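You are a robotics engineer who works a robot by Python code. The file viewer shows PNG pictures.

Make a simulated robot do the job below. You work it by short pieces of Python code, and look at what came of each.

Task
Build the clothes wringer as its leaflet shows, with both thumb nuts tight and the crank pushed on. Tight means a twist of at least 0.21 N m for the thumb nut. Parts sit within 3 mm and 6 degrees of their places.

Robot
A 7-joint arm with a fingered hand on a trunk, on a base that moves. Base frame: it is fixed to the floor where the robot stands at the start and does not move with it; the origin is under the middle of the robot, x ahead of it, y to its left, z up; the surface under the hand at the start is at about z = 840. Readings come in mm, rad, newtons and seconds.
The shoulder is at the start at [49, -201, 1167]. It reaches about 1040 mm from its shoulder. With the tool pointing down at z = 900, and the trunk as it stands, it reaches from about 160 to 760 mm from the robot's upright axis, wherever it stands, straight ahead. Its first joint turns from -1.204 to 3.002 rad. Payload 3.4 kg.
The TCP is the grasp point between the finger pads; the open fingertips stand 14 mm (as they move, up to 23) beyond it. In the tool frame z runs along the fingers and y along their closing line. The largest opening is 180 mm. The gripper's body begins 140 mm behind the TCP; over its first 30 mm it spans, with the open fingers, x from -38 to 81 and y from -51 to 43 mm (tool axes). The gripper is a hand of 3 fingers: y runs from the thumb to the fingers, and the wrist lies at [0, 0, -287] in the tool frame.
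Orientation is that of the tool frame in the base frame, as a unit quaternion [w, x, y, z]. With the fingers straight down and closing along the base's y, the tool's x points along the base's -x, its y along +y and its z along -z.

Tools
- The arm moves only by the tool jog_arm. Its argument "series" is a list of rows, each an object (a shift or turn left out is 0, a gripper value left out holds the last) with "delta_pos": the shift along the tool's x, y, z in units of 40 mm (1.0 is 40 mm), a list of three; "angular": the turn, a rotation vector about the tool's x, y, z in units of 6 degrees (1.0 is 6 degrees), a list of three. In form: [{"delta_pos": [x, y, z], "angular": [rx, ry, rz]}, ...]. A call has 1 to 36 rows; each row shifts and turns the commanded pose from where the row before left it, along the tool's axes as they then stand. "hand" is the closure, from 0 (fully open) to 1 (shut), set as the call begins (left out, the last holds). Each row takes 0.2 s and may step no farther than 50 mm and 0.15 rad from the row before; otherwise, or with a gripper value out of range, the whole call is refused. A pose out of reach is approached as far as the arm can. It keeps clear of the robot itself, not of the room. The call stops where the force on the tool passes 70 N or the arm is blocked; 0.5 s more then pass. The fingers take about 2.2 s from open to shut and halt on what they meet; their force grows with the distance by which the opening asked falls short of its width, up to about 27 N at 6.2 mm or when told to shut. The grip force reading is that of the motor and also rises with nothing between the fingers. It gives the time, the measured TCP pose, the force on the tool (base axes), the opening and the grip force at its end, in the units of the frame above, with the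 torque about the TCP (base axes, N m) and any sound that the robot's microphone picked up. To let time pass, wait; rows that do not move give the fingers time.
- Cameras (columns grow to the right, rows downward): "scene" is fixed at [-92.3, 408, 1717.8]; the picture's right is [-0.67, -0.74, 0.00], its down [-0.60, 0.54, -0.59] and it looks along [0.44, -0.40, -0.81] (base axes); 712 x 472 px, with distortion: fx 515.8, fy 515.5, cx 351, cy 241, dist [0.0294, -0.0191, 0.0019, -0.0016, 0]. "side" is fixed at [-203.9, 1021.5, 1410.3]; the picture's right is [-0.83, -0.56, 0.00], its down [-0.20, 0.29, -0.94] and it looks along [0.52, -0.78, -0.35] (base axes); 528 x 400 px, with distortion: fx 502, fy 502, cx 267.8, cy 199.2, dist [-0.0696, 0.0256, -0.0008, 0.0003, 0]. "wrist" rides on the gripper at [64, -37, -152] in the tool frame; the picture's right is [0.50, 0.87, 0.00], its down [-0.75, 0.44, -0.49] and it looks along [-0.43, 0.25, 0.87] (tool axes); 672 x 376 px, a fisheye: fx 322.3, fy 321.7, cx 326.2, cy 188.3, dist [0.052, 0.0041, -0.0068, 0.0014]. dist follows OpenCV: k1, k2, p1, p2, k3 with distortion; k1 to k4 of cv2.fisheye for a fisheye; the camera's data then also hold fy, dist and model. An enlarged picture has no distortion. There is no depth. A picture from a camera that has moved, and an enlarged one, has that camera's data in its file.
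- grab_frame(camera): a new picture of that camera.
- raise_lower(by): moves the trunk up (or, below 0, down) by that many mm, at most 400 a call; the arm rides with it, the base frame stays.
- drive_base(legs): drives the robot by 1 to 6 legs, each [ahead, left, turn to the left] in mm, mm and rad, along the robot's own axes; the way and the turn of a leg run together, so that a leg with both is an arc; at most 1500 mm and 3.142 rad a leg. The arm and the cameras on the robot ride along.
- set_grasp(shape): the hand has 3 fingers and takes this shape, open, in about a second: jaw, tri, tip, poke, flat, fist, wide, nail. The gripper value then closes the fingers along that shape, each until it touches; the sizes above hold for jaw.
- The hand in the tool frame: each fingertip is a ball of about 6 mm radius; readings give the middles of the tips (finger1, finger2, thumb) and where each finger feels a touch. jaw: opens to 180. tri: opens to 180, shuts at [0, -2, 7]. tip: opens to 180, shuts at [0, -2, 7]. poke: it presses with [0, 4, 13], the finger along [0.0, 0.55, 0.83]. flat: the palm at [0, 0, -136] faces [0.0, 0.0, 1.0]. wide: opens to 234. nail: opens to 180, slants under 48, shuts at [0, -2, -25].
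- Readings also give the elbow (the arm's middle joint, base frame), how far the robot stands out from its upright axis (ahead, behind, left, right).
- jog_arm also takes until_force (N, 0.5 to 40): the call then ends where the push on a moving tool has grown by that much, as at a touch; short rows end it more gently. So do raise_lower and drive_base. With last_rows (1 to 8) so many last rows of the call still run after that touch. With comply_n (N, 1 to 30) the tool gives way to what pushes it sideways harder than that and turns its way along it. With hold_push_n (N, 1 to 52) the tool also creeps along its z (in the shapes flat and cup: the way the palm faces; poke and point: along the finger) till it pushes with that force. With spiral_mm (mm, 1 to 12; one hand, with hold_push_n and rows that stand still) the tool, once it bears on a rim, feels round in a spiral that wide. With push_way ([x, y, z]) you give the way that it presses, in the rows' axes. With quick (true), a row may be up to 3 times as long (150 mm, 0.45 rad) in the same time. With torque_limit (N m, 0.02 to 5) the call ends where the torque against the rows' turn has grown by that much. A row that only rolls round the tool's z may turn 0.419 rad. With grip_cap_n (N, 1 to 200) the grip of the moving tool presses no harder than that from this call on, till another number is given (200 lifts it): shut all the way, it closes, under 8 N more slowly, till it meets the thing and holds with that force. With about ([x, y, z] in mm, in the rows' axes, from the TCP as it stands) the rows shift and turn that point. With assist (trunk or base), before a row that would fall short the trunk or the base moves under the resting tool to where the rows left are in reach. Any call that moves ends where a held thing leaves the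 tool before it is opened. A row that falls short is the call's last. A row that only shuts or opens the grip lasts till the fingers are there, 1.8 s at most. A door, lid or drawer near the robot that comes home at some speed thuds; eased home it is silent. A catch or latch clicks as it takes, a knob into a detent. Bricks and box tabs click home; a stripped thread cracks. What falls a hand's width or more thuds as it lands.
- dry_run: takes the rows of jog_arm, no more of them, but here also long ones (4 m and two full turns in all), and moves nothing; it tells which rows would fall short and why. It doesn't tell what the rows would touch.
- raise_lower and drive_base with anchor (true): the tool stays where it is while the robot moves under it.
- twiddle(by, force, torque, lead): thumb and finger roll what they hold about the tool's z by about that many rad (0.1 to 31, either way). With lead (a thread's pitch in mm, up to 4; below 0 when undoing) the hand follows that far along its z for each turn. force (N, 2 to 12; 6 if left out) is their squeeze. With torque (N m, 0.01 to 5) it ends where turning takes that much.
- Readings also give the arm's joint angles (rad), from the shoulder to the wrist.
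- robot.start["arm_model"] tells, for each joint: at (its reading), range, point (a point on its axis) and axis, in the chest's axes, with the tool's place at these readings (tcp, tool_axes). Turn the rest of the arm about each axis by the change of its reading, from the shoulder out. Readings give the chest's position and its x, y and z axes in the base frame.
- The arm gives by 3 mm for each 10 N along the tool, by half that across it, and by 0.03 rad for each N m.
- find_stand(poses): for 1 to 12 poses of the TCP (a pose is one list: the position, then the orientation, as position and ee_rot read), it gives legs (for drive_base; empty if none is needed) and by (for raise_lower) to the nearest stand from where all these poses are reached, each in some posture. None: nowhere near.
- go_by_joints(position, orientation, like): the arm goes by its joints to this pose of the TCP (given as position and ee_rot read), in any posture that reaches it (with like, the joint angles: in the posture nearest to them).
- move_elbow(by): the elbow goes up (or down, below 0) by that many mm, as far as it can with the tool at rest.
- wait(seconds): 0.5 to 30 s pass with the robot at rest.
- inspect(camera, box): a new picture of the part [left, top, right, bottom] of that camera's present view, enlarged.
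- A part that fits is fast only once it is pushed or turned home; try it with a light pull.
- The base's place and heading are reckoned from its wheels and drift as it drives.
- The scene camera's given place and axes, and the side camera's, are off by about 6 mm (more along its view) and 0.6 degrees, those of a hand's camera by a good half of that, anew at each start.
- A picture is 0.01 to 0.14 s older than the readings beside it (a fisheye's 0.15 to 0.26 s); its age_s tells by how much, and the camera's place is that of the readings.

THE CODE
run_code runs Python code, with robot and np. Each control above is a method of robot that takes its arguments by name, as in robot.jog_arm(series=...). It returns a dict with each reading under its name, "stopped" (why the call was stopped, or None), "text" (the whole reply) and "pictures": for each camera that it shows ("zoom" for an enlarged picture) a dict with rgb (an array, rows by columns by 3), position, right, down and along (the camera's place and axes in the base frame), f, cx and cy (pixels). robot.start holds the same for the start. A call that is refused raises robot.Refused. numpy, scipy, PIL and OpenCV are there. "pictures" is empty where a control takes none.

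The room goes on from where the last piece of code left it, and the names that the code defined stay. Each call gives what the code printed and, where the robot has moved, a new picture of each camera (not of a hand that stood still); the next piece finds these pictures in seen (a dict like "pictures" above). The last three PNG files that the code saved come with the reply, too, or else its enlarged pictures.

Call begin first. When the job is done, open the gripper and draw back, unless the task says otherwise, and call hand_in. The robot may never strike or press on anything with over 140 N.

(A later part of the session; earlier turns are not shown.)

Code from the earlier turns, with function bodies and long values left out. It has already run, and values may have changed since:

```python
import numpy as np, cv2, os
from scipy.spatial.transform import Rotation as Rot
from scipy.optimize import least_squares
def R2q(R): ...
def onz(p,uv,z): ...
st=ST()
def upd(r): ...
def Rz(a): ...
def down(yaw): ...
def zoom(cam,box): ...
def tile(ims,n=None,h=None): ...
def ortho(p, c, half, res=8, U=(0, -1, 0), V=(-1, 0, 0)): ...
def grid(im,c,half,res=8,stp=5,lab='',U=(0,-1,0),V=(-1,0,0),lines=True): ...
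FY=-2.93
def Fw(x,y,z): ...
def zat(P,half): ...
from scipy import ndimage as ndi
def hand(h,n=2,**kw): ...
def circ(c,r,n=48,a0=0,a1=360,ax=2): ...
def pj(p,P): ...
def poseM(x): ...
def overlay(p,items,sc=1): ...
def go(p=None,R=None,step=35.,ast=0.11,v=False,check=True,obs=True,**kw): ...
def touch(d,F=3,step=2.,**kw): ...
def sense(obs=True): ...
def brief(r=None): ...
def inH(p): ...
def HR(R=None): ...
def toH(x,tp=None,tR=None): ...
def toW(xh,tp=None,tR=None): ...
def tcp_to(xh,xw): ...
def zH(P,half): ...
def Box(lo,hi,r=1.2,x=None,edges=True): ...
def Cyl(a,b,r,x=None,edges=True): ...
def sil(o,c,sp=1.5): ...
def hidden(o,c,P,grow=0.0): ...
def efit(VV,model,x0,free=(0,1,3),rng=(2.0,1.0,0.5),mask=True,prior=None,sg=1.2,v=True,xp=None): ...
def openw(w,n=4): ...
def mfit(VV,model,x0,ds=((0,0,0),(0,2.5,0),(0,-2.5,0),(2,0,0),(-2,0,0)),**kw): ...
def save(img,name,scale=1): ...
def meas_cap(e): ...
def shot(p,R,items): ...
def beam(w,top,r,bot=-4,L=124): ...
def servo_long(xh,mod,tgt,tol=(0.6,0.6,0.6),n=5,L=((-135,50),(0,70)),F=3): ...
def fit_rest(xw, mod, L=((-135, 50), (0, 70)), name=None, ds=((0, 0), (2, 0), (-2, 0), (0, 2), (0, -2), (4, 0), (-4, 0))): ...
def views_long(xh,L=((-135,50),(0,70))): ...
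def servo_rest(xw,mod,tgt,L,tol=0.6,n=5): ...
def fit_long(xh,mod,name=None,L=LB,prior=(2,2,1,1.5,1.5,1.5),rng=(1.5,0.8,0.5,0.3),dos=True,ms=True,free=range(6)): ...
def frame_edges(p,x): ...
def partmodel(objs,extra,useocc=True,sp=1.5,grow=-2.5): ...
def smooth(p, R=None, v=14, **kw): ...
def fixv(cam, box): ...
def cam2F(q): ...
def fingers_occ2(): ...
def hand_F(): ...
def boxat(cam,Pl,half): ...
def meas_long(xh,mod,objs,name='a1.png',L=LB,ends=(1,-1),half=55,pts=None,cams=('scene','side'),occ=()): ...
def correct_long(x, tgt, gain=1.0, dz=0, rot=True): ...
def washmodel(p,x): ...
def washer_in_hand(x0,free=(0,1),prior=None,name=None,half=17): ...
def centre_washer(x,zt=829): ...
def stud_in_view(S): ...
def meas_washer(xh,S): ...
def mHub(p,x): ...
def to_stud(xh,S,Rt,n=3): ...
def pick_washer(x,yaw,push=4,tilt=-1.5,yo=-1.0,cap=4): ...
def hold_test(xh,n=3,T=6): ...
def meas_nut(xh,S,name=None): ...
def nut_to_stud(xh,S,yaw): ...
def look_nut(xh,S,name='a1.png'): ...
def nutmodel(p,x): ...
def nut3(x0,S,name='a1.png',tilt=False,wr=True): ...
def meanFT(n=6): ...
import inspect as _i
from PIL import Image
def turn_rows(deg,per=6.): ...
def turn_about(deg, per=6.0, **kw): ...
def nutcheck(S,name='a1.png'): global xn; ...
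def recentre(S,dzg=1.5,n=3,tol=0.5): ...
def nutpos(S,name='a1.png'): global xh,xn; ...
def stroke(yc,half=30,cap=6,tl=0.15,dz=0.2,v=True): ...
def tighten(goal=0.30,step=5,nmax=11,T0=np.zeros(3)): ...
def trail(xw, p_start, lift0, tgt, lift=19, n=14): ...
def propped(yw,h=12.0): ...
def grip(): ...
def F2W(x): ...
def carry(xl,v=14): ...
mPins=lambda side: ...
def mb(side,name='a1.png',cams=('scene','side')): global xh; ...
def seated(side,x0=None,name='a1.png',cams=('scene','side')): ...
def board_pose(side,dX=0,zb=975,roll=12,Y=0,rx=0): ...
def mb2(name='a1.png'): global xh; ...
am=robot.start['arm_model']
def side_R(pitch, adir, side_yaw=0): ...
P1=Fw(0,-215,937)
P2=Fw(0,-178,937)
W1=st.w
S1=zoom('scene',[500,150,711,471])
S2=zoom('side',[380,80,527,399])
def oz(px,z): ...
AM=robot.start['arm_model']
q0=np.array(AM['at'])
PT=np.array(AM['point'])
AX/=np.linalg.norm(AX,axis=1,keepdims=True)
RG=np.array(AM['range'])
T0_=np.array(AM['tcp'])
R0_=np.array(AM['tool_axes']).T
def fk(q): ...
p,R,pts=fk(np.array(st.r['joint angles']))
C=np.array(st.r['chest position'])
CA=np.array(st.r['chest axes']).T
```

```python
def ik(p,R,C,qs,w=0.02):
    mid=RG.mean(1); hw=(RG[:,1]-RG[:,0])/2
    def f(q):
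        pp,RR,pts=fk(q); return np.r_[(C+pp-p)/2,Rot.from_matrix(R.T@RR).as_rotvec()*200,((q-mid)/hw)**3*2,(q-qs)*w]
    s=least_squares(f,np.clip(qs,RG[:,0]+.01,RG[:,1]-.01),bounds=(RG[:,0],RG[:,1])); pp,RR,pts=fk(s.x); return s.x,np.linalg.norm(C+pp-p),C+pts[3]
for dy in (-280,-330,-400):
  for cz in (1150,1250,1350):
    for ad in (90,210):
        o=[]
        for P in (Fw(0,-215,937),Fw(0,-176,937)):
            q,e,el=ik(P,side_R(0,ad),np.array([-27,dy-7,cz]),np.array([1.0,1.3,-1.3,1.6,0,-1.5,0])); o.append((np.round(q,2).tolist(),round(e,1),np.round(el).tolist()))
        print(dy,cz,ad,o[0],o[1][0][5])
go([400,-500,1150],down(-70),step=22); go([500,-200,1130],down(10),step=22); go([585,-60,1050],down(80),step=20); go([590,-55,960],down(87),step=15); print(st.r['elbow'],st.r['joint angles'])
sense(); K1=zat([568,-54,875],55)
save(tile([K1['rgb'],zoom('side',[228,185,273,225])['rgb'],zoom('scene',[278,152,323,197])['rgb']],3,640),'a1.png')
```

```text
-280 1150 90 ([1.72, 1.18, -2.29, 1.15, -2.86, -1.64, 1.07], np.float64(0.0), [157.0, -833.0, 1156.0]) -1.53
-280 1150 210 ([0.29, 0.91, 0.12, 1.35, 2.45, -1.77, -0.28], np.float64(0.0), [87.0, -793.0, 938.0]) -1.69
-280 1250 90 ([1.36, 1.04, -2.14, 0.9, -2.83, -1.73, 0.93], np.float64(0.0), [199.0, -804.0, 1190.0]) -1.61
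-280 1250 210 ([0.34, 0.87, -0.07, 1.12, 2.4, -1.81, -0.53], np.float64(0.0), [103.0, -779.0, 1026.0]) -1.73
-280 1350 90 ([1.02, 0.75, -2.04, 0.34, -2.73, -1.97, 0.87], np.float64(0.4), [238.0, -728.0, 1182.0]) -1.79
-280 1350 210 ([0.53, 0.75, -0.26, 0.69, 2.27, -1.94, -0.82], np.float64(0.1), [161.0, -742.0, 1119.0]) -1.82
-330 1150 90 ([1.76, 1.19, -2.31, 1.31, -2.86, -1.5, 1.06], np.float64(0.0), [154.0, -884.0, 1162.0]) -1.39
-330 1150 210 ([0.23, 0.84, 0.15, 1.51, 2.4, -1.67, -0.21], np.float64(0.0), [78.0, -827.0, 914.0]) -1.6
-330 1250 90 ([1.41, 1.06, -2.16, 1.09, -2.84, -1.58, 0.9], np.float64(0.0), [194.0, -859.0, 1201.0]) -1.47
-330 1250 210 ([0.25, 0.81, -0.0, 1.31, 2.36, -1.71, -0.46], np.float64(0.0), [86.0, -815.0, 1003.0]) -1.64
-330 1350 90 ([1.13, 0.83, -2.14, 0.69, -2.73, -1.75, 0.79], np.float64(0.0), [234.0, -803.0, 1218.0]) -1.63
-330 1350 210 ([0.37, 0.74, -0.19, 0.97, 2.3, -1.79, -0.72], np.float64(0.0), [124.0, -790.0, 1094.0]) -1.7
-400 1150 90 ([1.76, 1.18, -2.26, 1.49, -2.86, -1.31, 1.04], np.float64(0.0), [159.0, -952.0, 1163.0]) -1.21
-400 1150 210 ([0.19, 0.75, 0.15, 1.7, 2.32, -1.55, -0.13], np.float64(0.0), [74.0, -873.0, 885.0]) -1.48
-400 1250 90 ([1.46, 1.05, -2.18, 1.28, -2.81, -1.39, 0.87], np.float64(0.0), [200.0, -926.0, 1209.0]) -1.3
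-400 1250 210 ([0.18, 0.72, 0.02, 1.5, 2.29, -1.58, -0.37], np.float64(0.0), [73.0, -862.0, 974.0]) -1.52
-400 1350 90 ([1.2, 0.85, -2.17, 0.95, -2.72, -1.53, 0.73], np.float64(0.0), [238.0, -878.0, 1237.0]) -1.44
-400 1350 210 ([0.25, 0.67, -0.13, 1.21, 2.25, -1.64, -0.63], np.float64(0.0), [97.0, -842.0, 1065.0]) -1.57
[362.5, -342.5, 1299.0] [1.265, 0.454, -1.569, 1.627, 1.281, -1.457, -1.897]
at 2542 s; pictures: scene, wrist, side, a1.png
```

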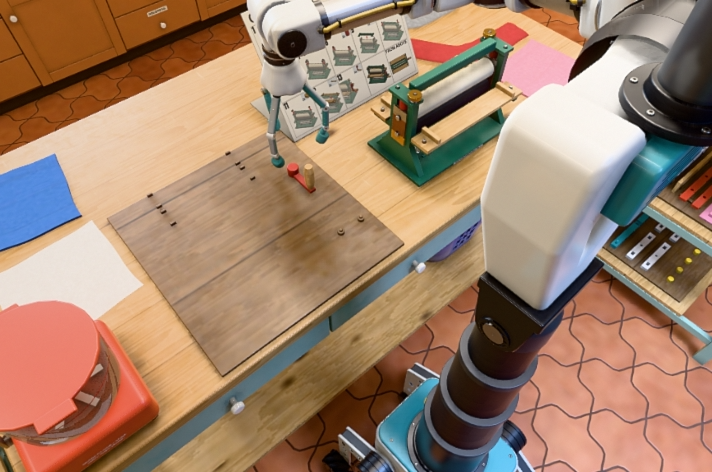

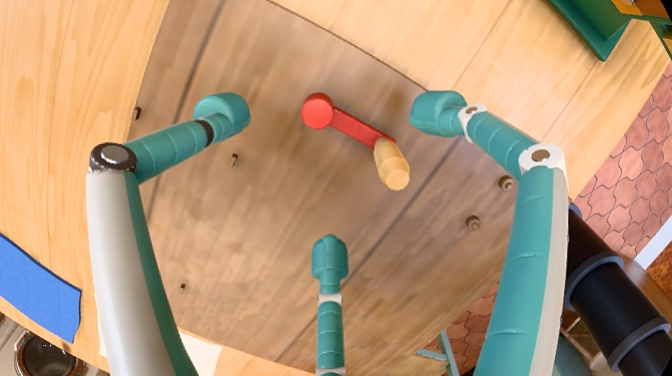

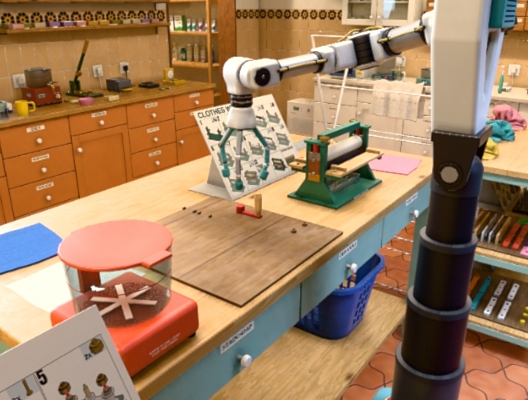

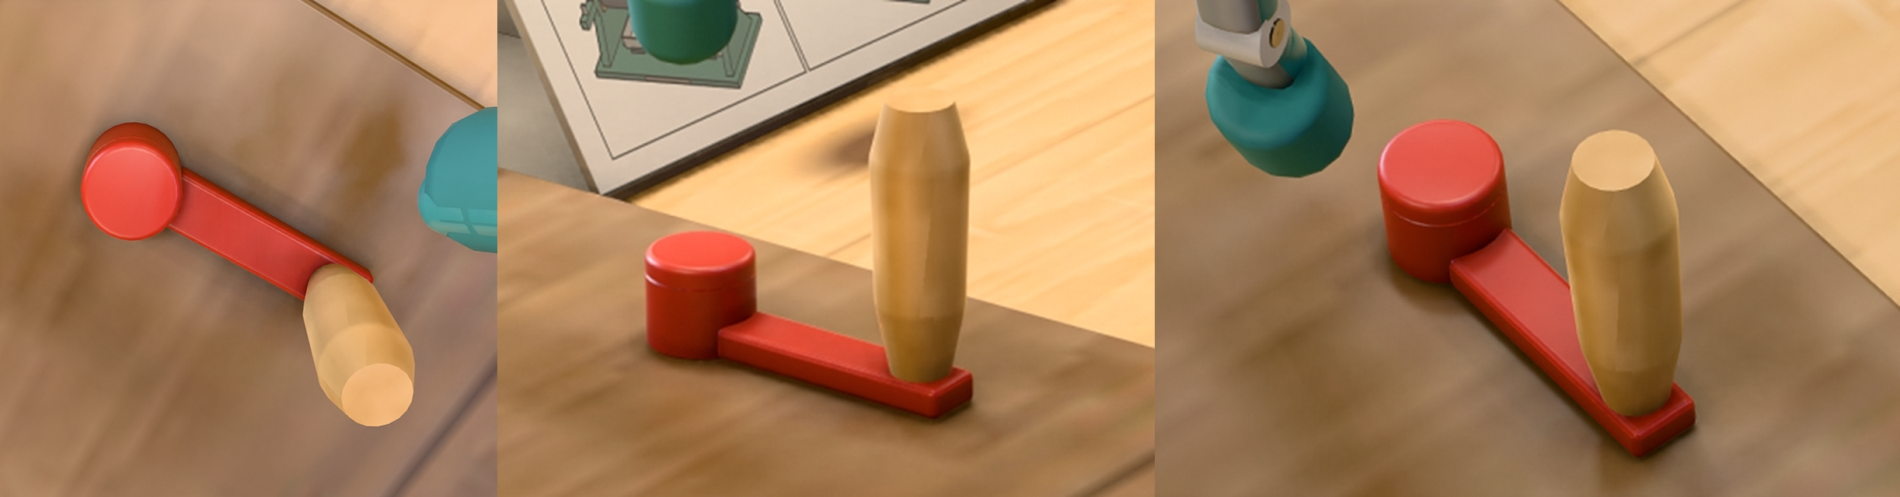

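```python
for dy,cz in ((-360,1250),(-360,1320)):
    for ad,s7 in ((90,1.6),(90,-2.6),(210,-0.5)):
        q,e,el=ik(Fw(0,-215,937),side_R(0,ad),np.array([-27,dy-7,cz]),np.array([0.3,0.8,-0.1,1.3,2.3,-1.7,s7])); print(dy,cz,ad,np.round(q,2).tolist(),round(e,1),np.round(el).tolist())
openw(50,4); go([600.5,-55.5,905],step=12); sense(); K2=zat([568,-54,875],52)
hub=mfit([K1,K2],mHub,np.array([600.6,-55.5,871,0,0,0.]),free=(0,1,2),rng=(1.5,0.8,0.5),mask=False) if not callable(mHub) else None
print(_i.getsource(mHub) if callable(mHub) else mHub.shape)
c=[568,-54,871]; ims=[grid(ortho(K2,[568,-54,z],(25,50),res=8),[568,-54,z],(25,50),res=8,lab=str(z)) for z in (871,855.5,915)]+[grid(ortho(K1,[568,-54,z],(25,50),res=8),[568,-54,z],(25,50),res=8,lab=str(z)) for z in (871,915)]
save(np.hstack(ims),'a1.png')
```

```text
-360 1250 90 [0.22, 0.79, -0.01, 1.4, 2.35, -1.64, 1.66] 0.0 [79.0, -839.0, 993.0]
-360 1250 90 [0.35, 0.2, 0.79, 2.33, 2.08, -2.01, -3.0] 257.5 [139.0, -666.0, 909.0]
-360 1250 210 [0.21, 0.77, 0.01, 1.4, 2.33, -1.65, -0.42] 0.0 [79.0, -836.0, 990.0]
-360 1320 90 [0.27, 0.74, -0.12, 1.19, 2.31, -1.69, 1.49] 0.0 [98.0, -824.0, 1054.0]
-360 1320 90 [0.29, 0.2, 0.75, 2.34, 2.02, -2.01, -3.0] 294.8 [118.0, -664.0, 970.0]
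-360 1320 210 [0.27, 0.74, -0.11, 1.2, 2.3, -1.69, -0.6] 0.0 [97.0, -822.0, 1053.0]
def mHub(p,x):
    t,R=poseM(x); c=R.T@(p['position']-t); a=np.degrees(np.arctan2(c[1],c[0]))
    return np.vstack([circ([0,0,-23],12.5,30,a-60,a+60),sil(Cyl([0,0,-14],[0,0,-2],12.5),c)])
at 2546 s; pictures: scene, wrist, side, a1.png
```

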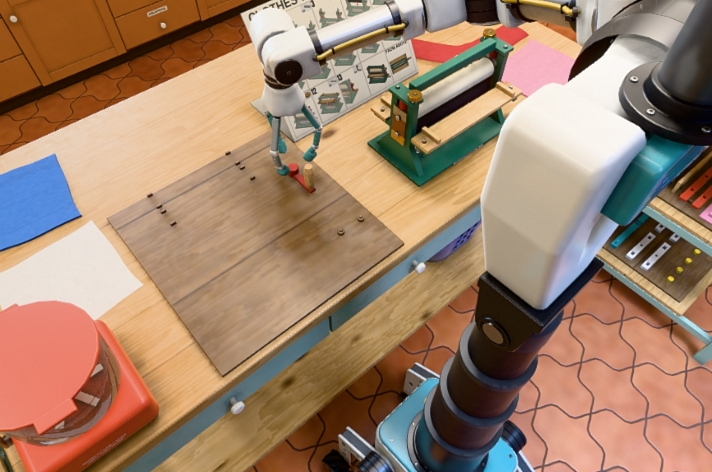

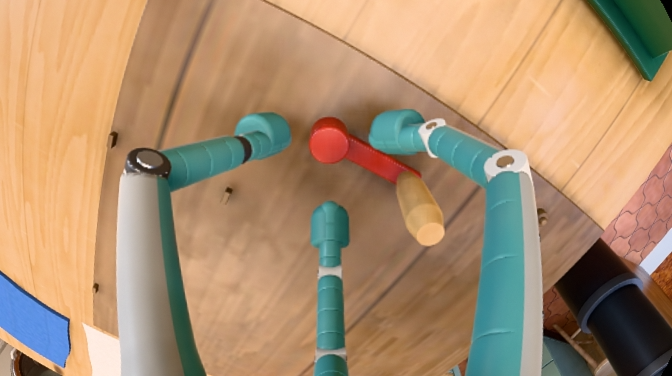

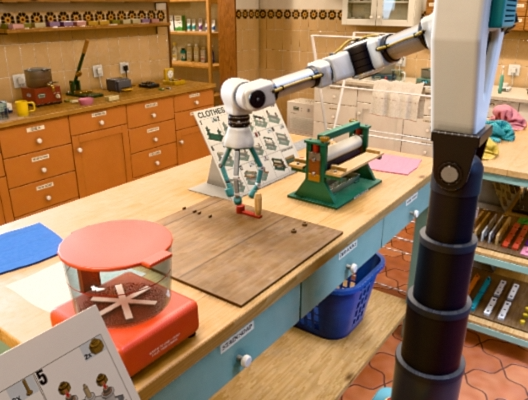

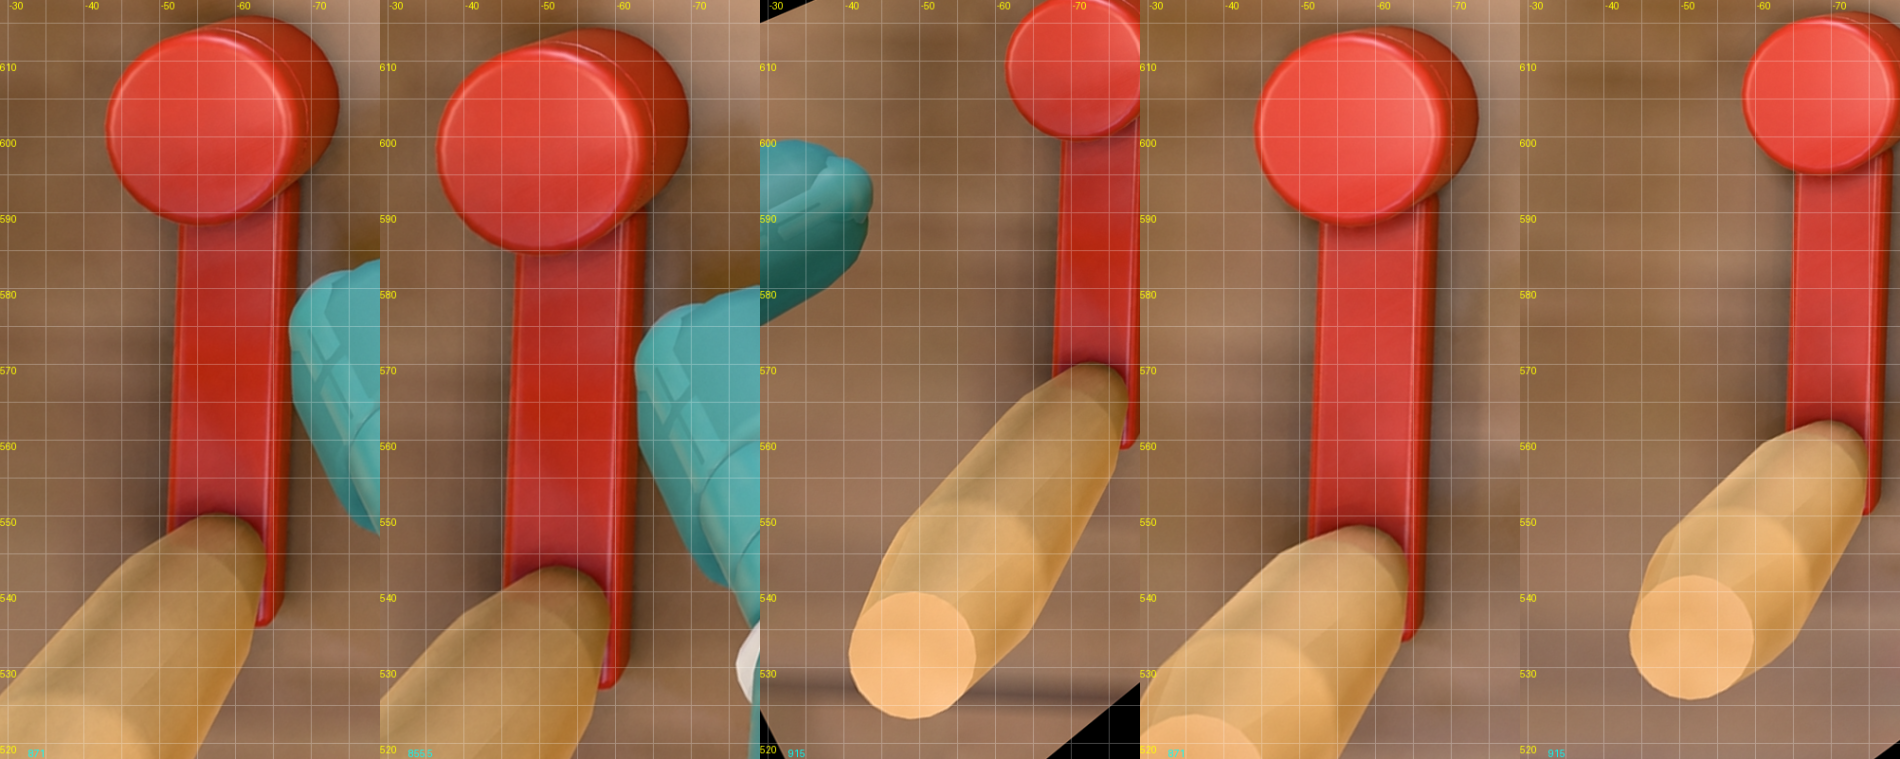

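```python
HH=22.5; HND=np.array([-64,0,51.])
oCrank=[Cyl([0,0,-HH+1.5],[0,0,-1.5],12.5),Box([-74,-7.75,-HH],[-12,7.75,-15.5],r=1.2),Cyl([-64,0,1],[-64,0,35],10.7)]
def mCrank(p,x):
    t,R=poseM(x); c=R.T@(p['position']-t); a=np.degrees(np.arctan2(c[1],c[0])); L=[]
    L+=[sil(oCrank[0],c,0.7),circ([0,0,-0.9],12.35,50,a+100,a+260),circ([0,0,-HH+0.6],12.45,50,a-70,a+70)]
    arm=sil(Box([-52,-7.75,-HH],[-14,7.75,-15.5],r=1.2),c,1.0); arm=arm[np.abs(arm[:,3])>0.9]; L+=[arm,circ(HND,7.9,40)]
    mo=np.vstack(L); P=mo[:,:3]; h=hidden(oCrank[1],c,P+0.8*(c-P)/np.linalg.norm(c-P,axis=1,keepdims=True))&(np.hypot(P[:,0],P[:,1])<13)
    h|=hidden(Cyl([-64,0,-8],[-64,0,40],10.9),c,P)&(P[:,2]<40)
    P=P@R.T+t
    if 'occ' in p:
        for o in p['occ']: h|=hidden(o,p['position'],P,0)
    elif np.linalg.norm(p['position'])<200:
        for o in fingers_occ2(): h|=hidden(dict(o,r=o['r']-2),p['position'],P,0)
    return mo[~h]
def crankviews(xh):
    t,R=poseM(xh); return [inH(zH(t+R@[0,0,-9],24)),inH(zH(t+R@[-45,0,12],48))]
xC=np.array([601.2,-55.2,871,-2.1,0,0])
sense(); xh=toH(xC); V=crankviews(xh); xh=efit(V,mCrank,xh,free=(0,1,3),rng=(2,1,0.5),mask=False); xC=toW(xh)
ims=[overlay(q,[(mCrank,xh)]) for q in V]
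tgtH=np.array([0,0,3.0,-90,0,0.]); p,R=tcp_to(tgtH,xC); p=p+(st.cp-st.fp)*[1,1,0]; openw(42,2)
go([p[0],p[1],890],R,obs=False); r=touch(p-st.cp,2.5,2.5); assert not r['stopped'],r['text']
for it in range(5):
    sense(False); xh=toH(xC); V=crankviews(xh); xh=efit(V,mCrank,xh,free=(0,1,3),rng=(2,1,0.5),mask=False); e=xh[:3]-tgtH[:3]
    if np.abs(e[:2]).max()<0.5: break
    go(st.cp+HR()@e*[0.8,0.8,0.5],obs=False)
save(tile(ims+[overlay(q,[(mCrank,xh)]) for q in V],2,700),'a1.png'); brief()
```

```text
fit [ -0.33  -0.59 -34.39 -89.89  -0.01   0.04] n 455 med 0.10 in 0.74
fit [ -0.78   0.05   0.96 -89.83   0.04   0.11] n 477 med 0.17 in 0.67
fit [  0.26   0.24   2.64 -89.78   0.04   0.06] n 480 med 0.16 in 0.69
t 2551.4 pos [601.1, -56.1, 868.0] cp [600.9  -56.33 866.98] yaw 86.8 z [0.001, -0.001, -1.0] F [-0.16, 0.03, -0.57] T [0.01, -0.02, 0.01] w 41.9 g 0.0 stop  {}
at 2551 s; pictures: scene, wrist, side, a1.png
```

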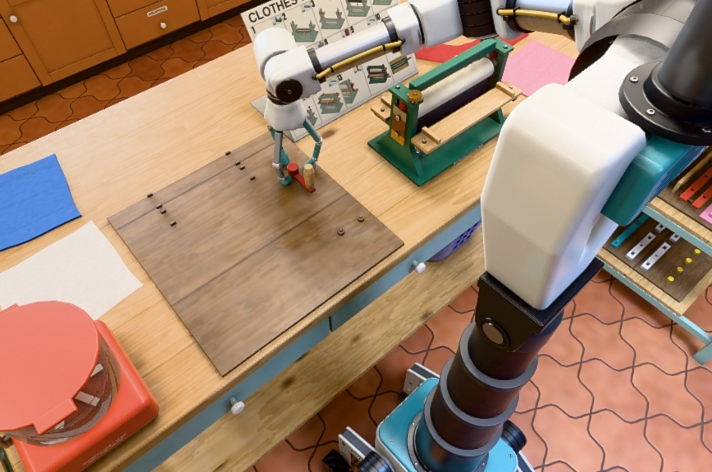

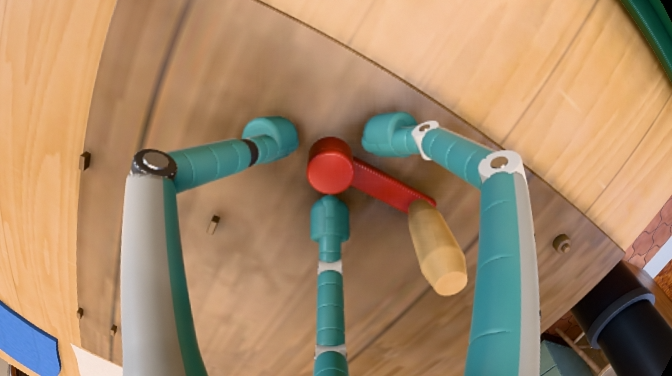

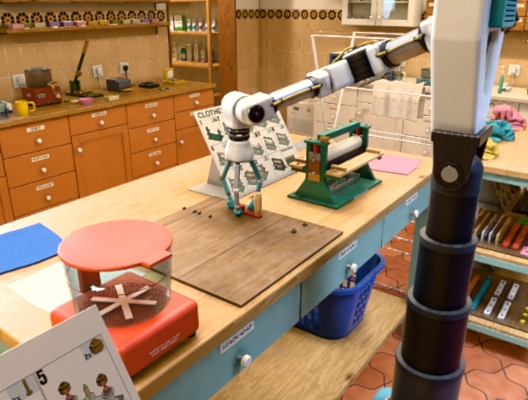

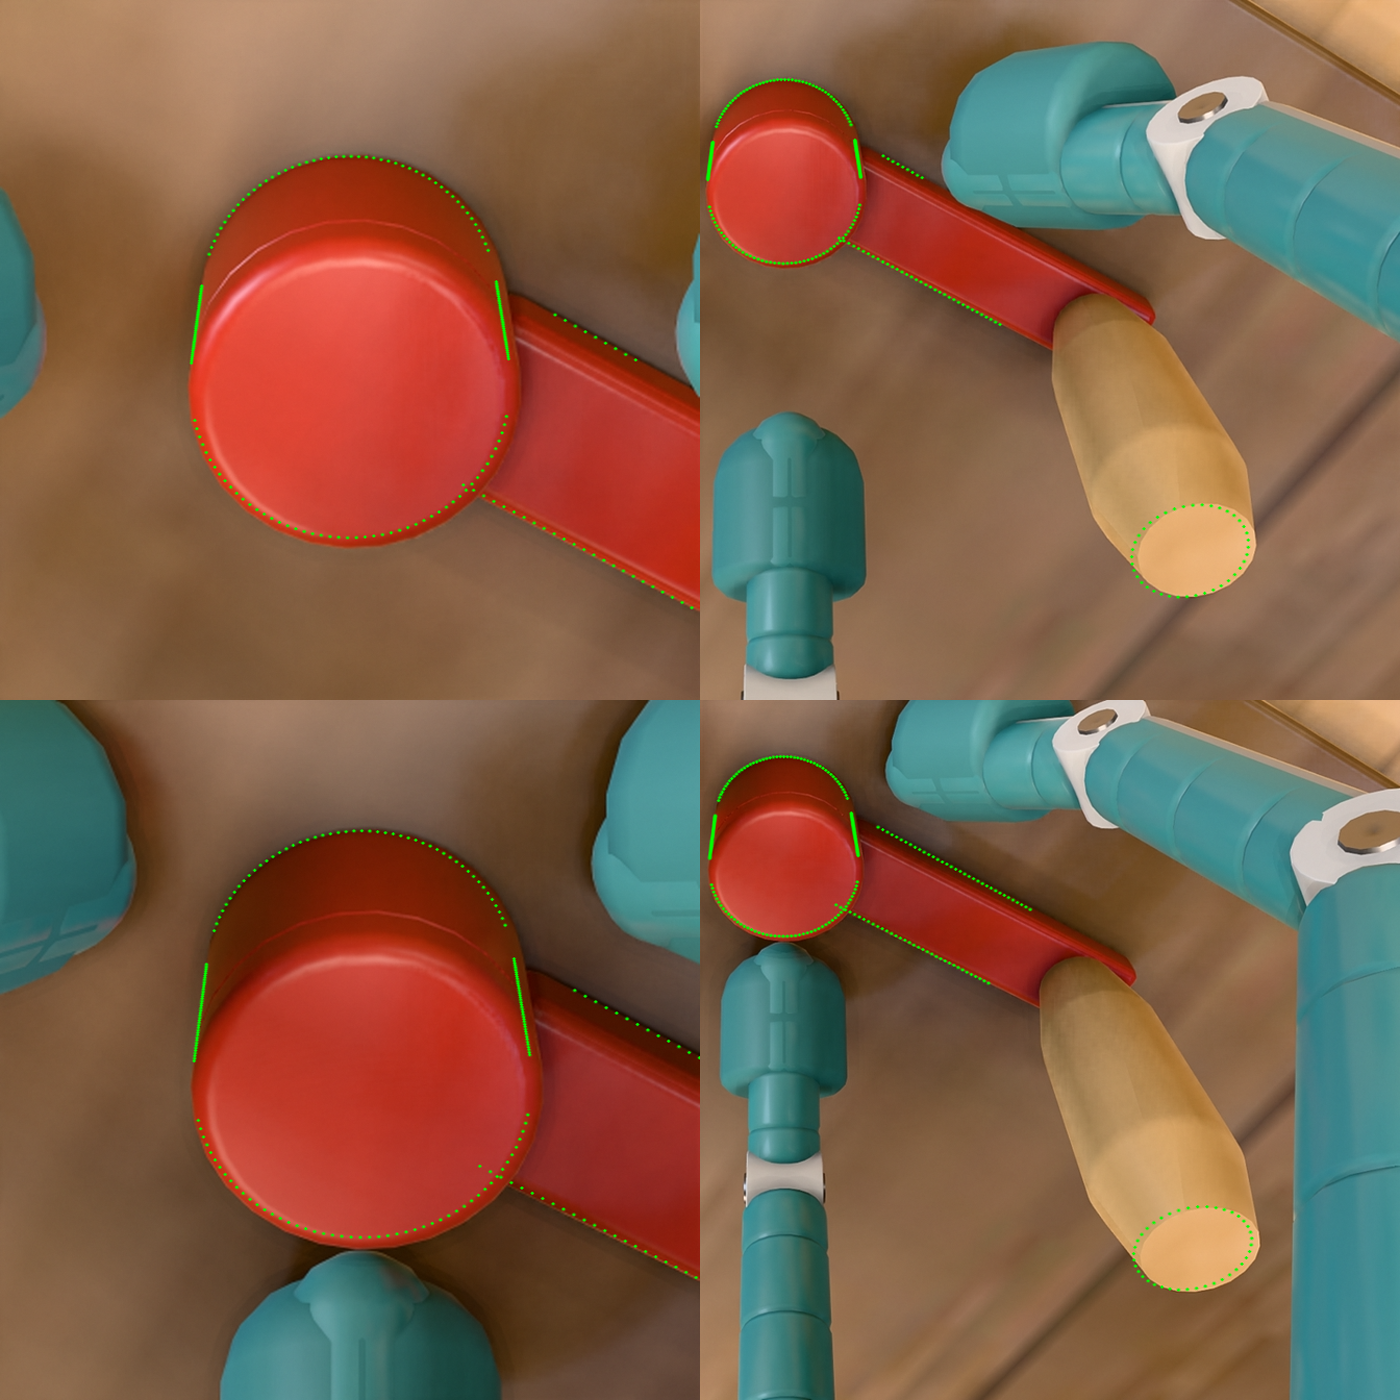

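```python
CP=dict(R=12.9,zt=-0.9,aw=7.4,hx=-64.7,hy=0.,hz=51.,hr=7.9)
def mCrank(p,x):
    t,R=poseM(x); c=R.T@(p['position']-t); a=np.degrees(np.arctan2(c[1],c[0])); L=[]; Rh=CP['R']
    L+=[sil(Cyl([0,0,-HH+1.5],[0,0,-1.5],Rh),c,0.7),circ([0,0,CP['zt']],Rh-0.15,50,a+100,a+260),circ([0,0,-HH+0.6],Rh-0.05,50,a-70,a+70)]
    arm=sil(Box([-52,-CP['aw'],-HH],[-22,CP['aw'],-15.5],r=1.2),c,1.0); arm=arm[np.abs(arm[:,3])>0.9]; L+=[arm,circ([CP['hx'],CP['hy'],CP['hz']],CP['hr'],40)]
    mo=np.vstack(L); P=mo[:,:3]; h=hidden(oCrank[1],c,P+0.8*(c-P)/np.linalg.norm(c-P,axis=1,keepdims=True))&(np.hypot(P[:,0],P[:,1])<13.5)
    h|=hidden(Cyl([-64,0,-8],[-64,0,40],10.9),c,P)&(P[:,2]<40)
    P=P@R.T+t
    if 'occ' in p:
        for o in p['occ']: h|=hidden(o,p['position'],P,0)
    elif np.linalg.norm(p['position'])<200:
        for o in fingers_occ2(): h|=hidden(dict(o,r=o['r']-2),p['position'],P,0)
    return mo[~h]
Gs=[np.sqrt(sum(ndi.gaussian_gradient_magnitude(q['rgb'][...,k].astype(np.float32),1.5)**2 for k in range(3))) for q in V]
def sc_(x):
    t,R=poseM(x); s=0;n=0
    for q,g in zip(V,Gs):
        mo=mCrank(q,x); u=pj(q,mo[:,:3]@R.T+t); ok=(u>0).all(1)&(u<g.shape[0]-1).all(1); s+=np.minimum(ndi.map_coordinates(g,[u[ok,1],u[ok,0]],order=1),15).sum(); n+=ok.sum()
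    return s/n
for rep in range(3):
    xh=efit(V,mCrank,xh,free=(0,1,3),rng=(0.8,0.4),mask=False,v=False)
    for k in CP:
        if k=='hz': continue
        v0=CP[k]; S=[]
        for d in np.arange(-0.8,0.81,0.1): CP[k]=v0+d; S.append((sc_(xh),v0+d))
        CP[k]=float(max(S)[1])
print(CP,xh); ims=[overlay(q,[(mCrank,xh)]) for q in V]; xC0=xh.copy()
hand(1,5,grip_cap_n=7); grip(); hand(1,3,grip_cap_n=14); grip()
def fit_crank(xh,prior=(1,1,.5,1,1.5,1.5),v=True):
    sense(False); st.VC=crankviews(xh); return efit(st.VC,mCrank,xh,free=range(6),rng=(1.5,0.8,0.4),mask=False,prior=list(prior),v=v)
xh=fit_crank(xh)
smooth(st.cp+[0,0,12],v=2); print(meanFT(3)); grip(); xh=fit_crank(xh)
save(tile(ims+[overlay(q,[(mCrank,xh)]) for q in st.VC]+[zoom('side',[222,180,277,225])['rgb']],3,600),'a1.png')
```

```text
{'R': 13.0, 'zt': -0.9000000000000007, 'aw': 7.999999999999999, 'hx': -64.4, 'hy': -0.20000000000000062, 'hz': 51.0, 'hr': 7.9} [  0.46   0.78   2.64 -89.42   0.04   0.06]
2553.1 22.0 5.2 [[14.0, 8.3, 7.1], [-14.5, 9.6, 6.5], [0.3, -17.0, 7.1]] [[10.2, 7.6, 7.0], [-11.3, 6.4, 7.1], [-0.8, -11.4, 6.7]] [0.27, 0.13, 0.16]
2553.8 22.2 9.8 [[14.0, 8.3, 7.1], [-13.5, 7.8, 6.7], [-0.4, -15.7, 7.0]] [[10.8, 6.8, 6.9], [-10.6, 6.3, 7.1], [-1.5, -11.1, 6.9]] [0.35, 0.0, 0.1]
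fit [  0.74   1.16   3.23 -88.98  -0.13  -0.17] n 239 med 0.03 in 0.99
(array([-0.19,  0.02, -1.16]), array([-0.02, -0.05,  0.02]))
2558.0 21.8 14.2 [[12.5, 9.7, 6.6], [-14.2, 8.6, 6.7], [-0.7, -15.0, 5.8]] [[10.4, 8.2, 6.9], [-10.8, 8.4, 7.0], [-0.8, -11.6, 6.8]] [-0.11, 0.22, -1.03]
fit [  1.33   3.16   3.2  -87.81  -0.89  -4.43] n 228 med 0.05 in 0.98
at 2558 s; pictures: scene, wrist, side, a1.png
```

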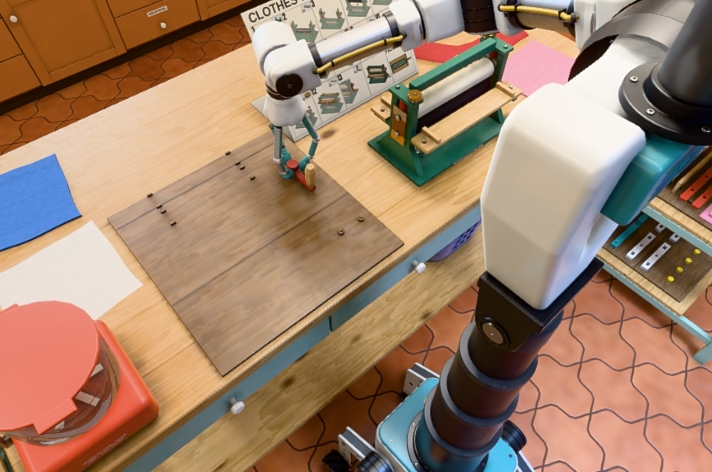

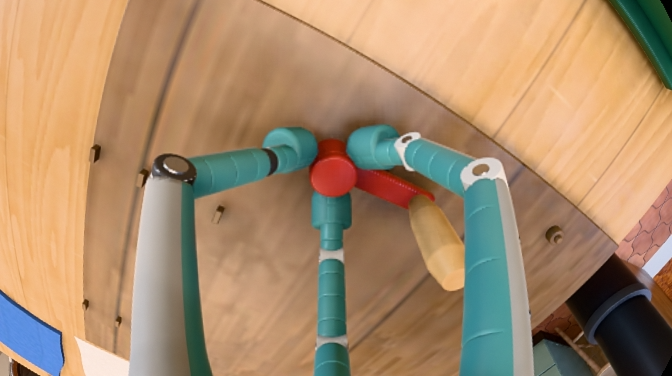

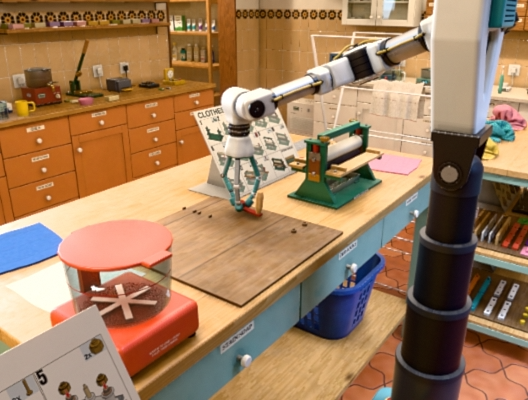

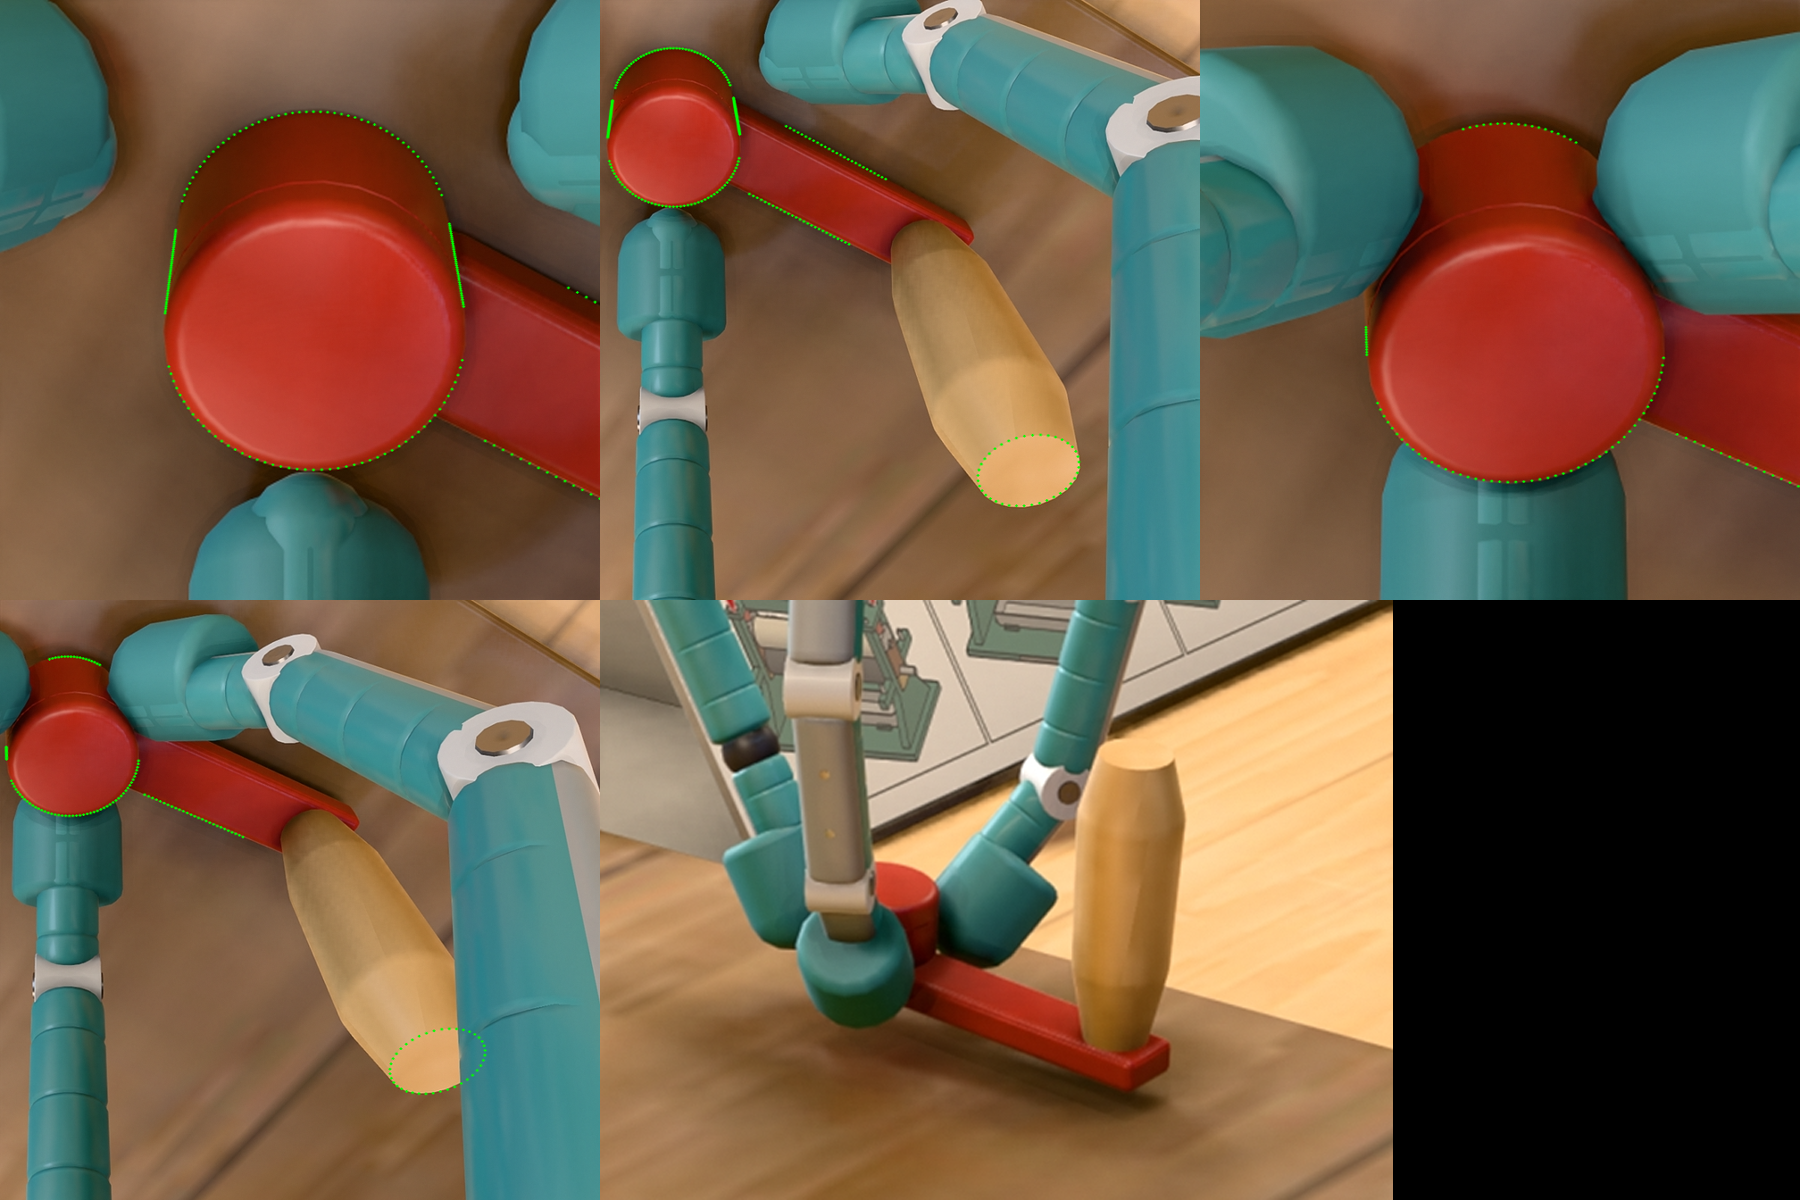

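```python
for i in range(3):
    upd(robot.wait(seconds=4)); xh=fit_crank(xh)
grip()
```

```text
fit [  1.2    3.15   3.21 -87.75  -0.67  -4.83] n 220 med 0.03 in 1.00
fit [  1.24   3.15   3.25 -87.83  -0.73  -4.78] n 220 med 0.03 in 1.00
fit [  1.56   2.94   3.43 -89.07  -0.7   -4.22] n 226 med 0.04 in 0.98
2572.0 22.2 14.3 [[11.7, 10.0, 6.4], [-14.6, 9.2, 7.3], [0.6, -14.8, 5.7]] [[9.7, 8.0, 5.6], [-11.6, 9.0, 5.7], [-1.1, -11.4, 7.4]] [-0.17, 0.0, -1.43]
at 2572 s; pictures: scene, wrist, side, 4523_zoom.png, 4527_zoom.png, 4528_zoom.png
```

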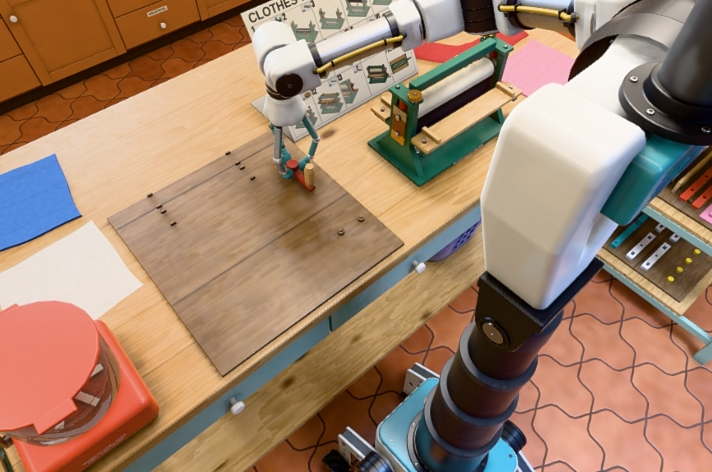

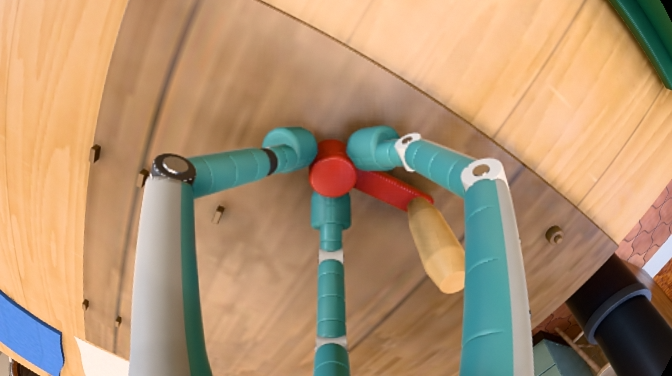

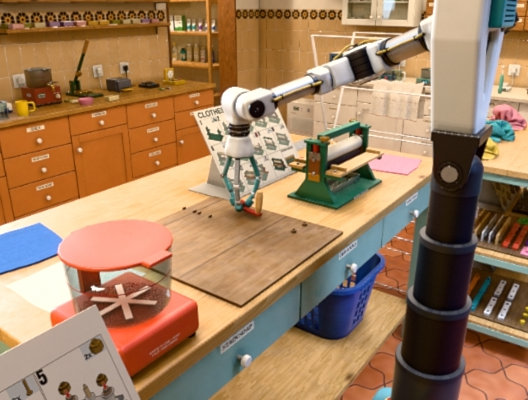

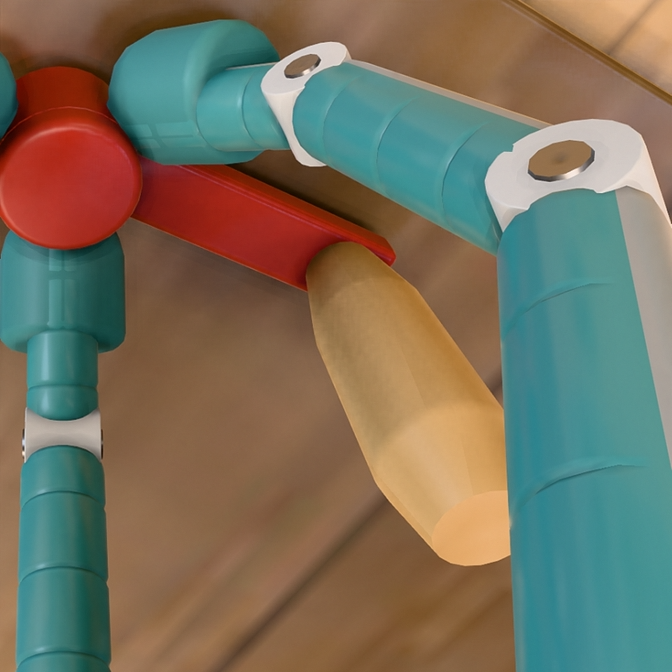

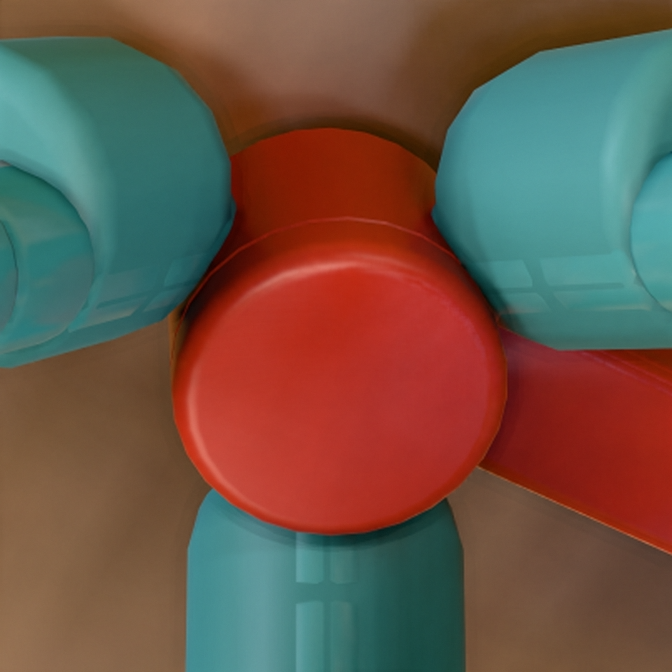

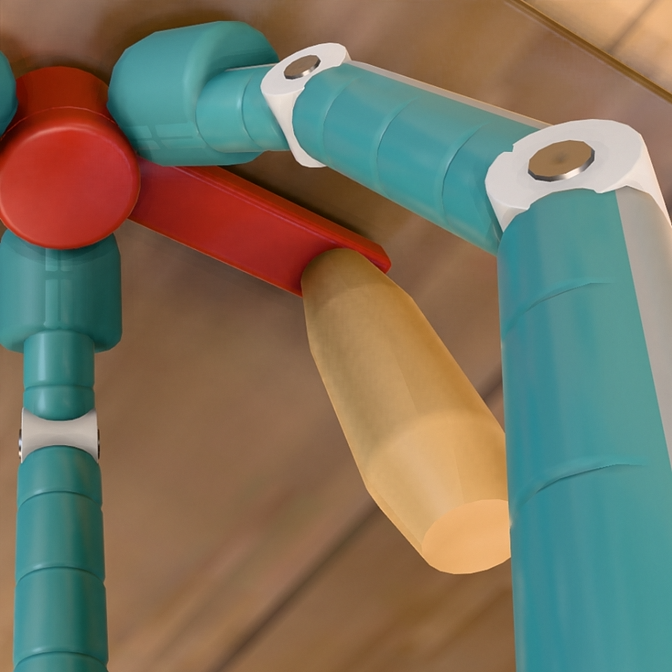

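```python
st.load=np.array([0,0,-1.1])
smooth(st.cp+[0,0,110],v=12); smooth([500,-90,1100],down(40),v=14)
for y_ in (-20,-80,-130,-180):
    smooth([480,-130,1120],down(y_),v=14)
print(st.r['elbow'],st.r['joint angles']); grip(); xh=fit_crank(xh)
smooth([465,-290,1135],v=12); brief(); print(st.r['elbow'],st.r['joint angles'],st.r['chest position'])
print('table front edge/shelf',[np.round(onz(S1,px,z)).tolist() for px in((120,400),(360,205)) for z in (120,200,280)], 'front wheel',np.round(onz(S1,(150,470),0)).tolist())
```

```text
[315.0, -446.7, 1338.0] [1.328, 0.771, -1.274, 2.18, 1.496, -1.773, 2.95]
2611.8 21.3 14.1 [[12.2, 9.1, 5.3], [-14.0, 10.3, 7.2], [0.1, -14.1, 7.0]] [[9.3, 7.9, 5.9], [-10.8, 8.2, 7.2], [-0.9, -11.0, 7.2]] None
fit [  2.11   3.29   2.72 -87.98  -2.65  -5.14] n 218 med 0.07 in 0.91
t 2616.9 pos [463.9, -289.8, 1134.6] cp [ 464.11 -289.84 1134.67] yaw 179.7 z [0.0, 0.002, -1.0] F [-0.5, -0.2, -1.4] T [0.09, -0.03, -0.05] w 21.7 g 13.6 stop  {'touch': [[8.9, 7.8, 6.4], [-12.6, 8.5, 6.4], [-1.5, -11.0, 6.8]]}
[203.9, -539.5, 1366.9] [1.288, 1.143, -1.189, 2.222, 1.55, -1.74, 2.63] [4.1, -7.8, 1407.1]
table front edge/shelf [[340.0, 156.0, 120.0], [318.0, 169.0, 200.0], [297.0, 181.0, 280.0], [306.0, -573.0, 120.0], [286.0, -524.0, 200.0], [266.0, -475.0, 280.0]] front wheel [219.0, 184.0, 0.0]
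at 2617 s; pictures: scene, wrist, side, 4544_zoom.png, 4545_zoom.png
```

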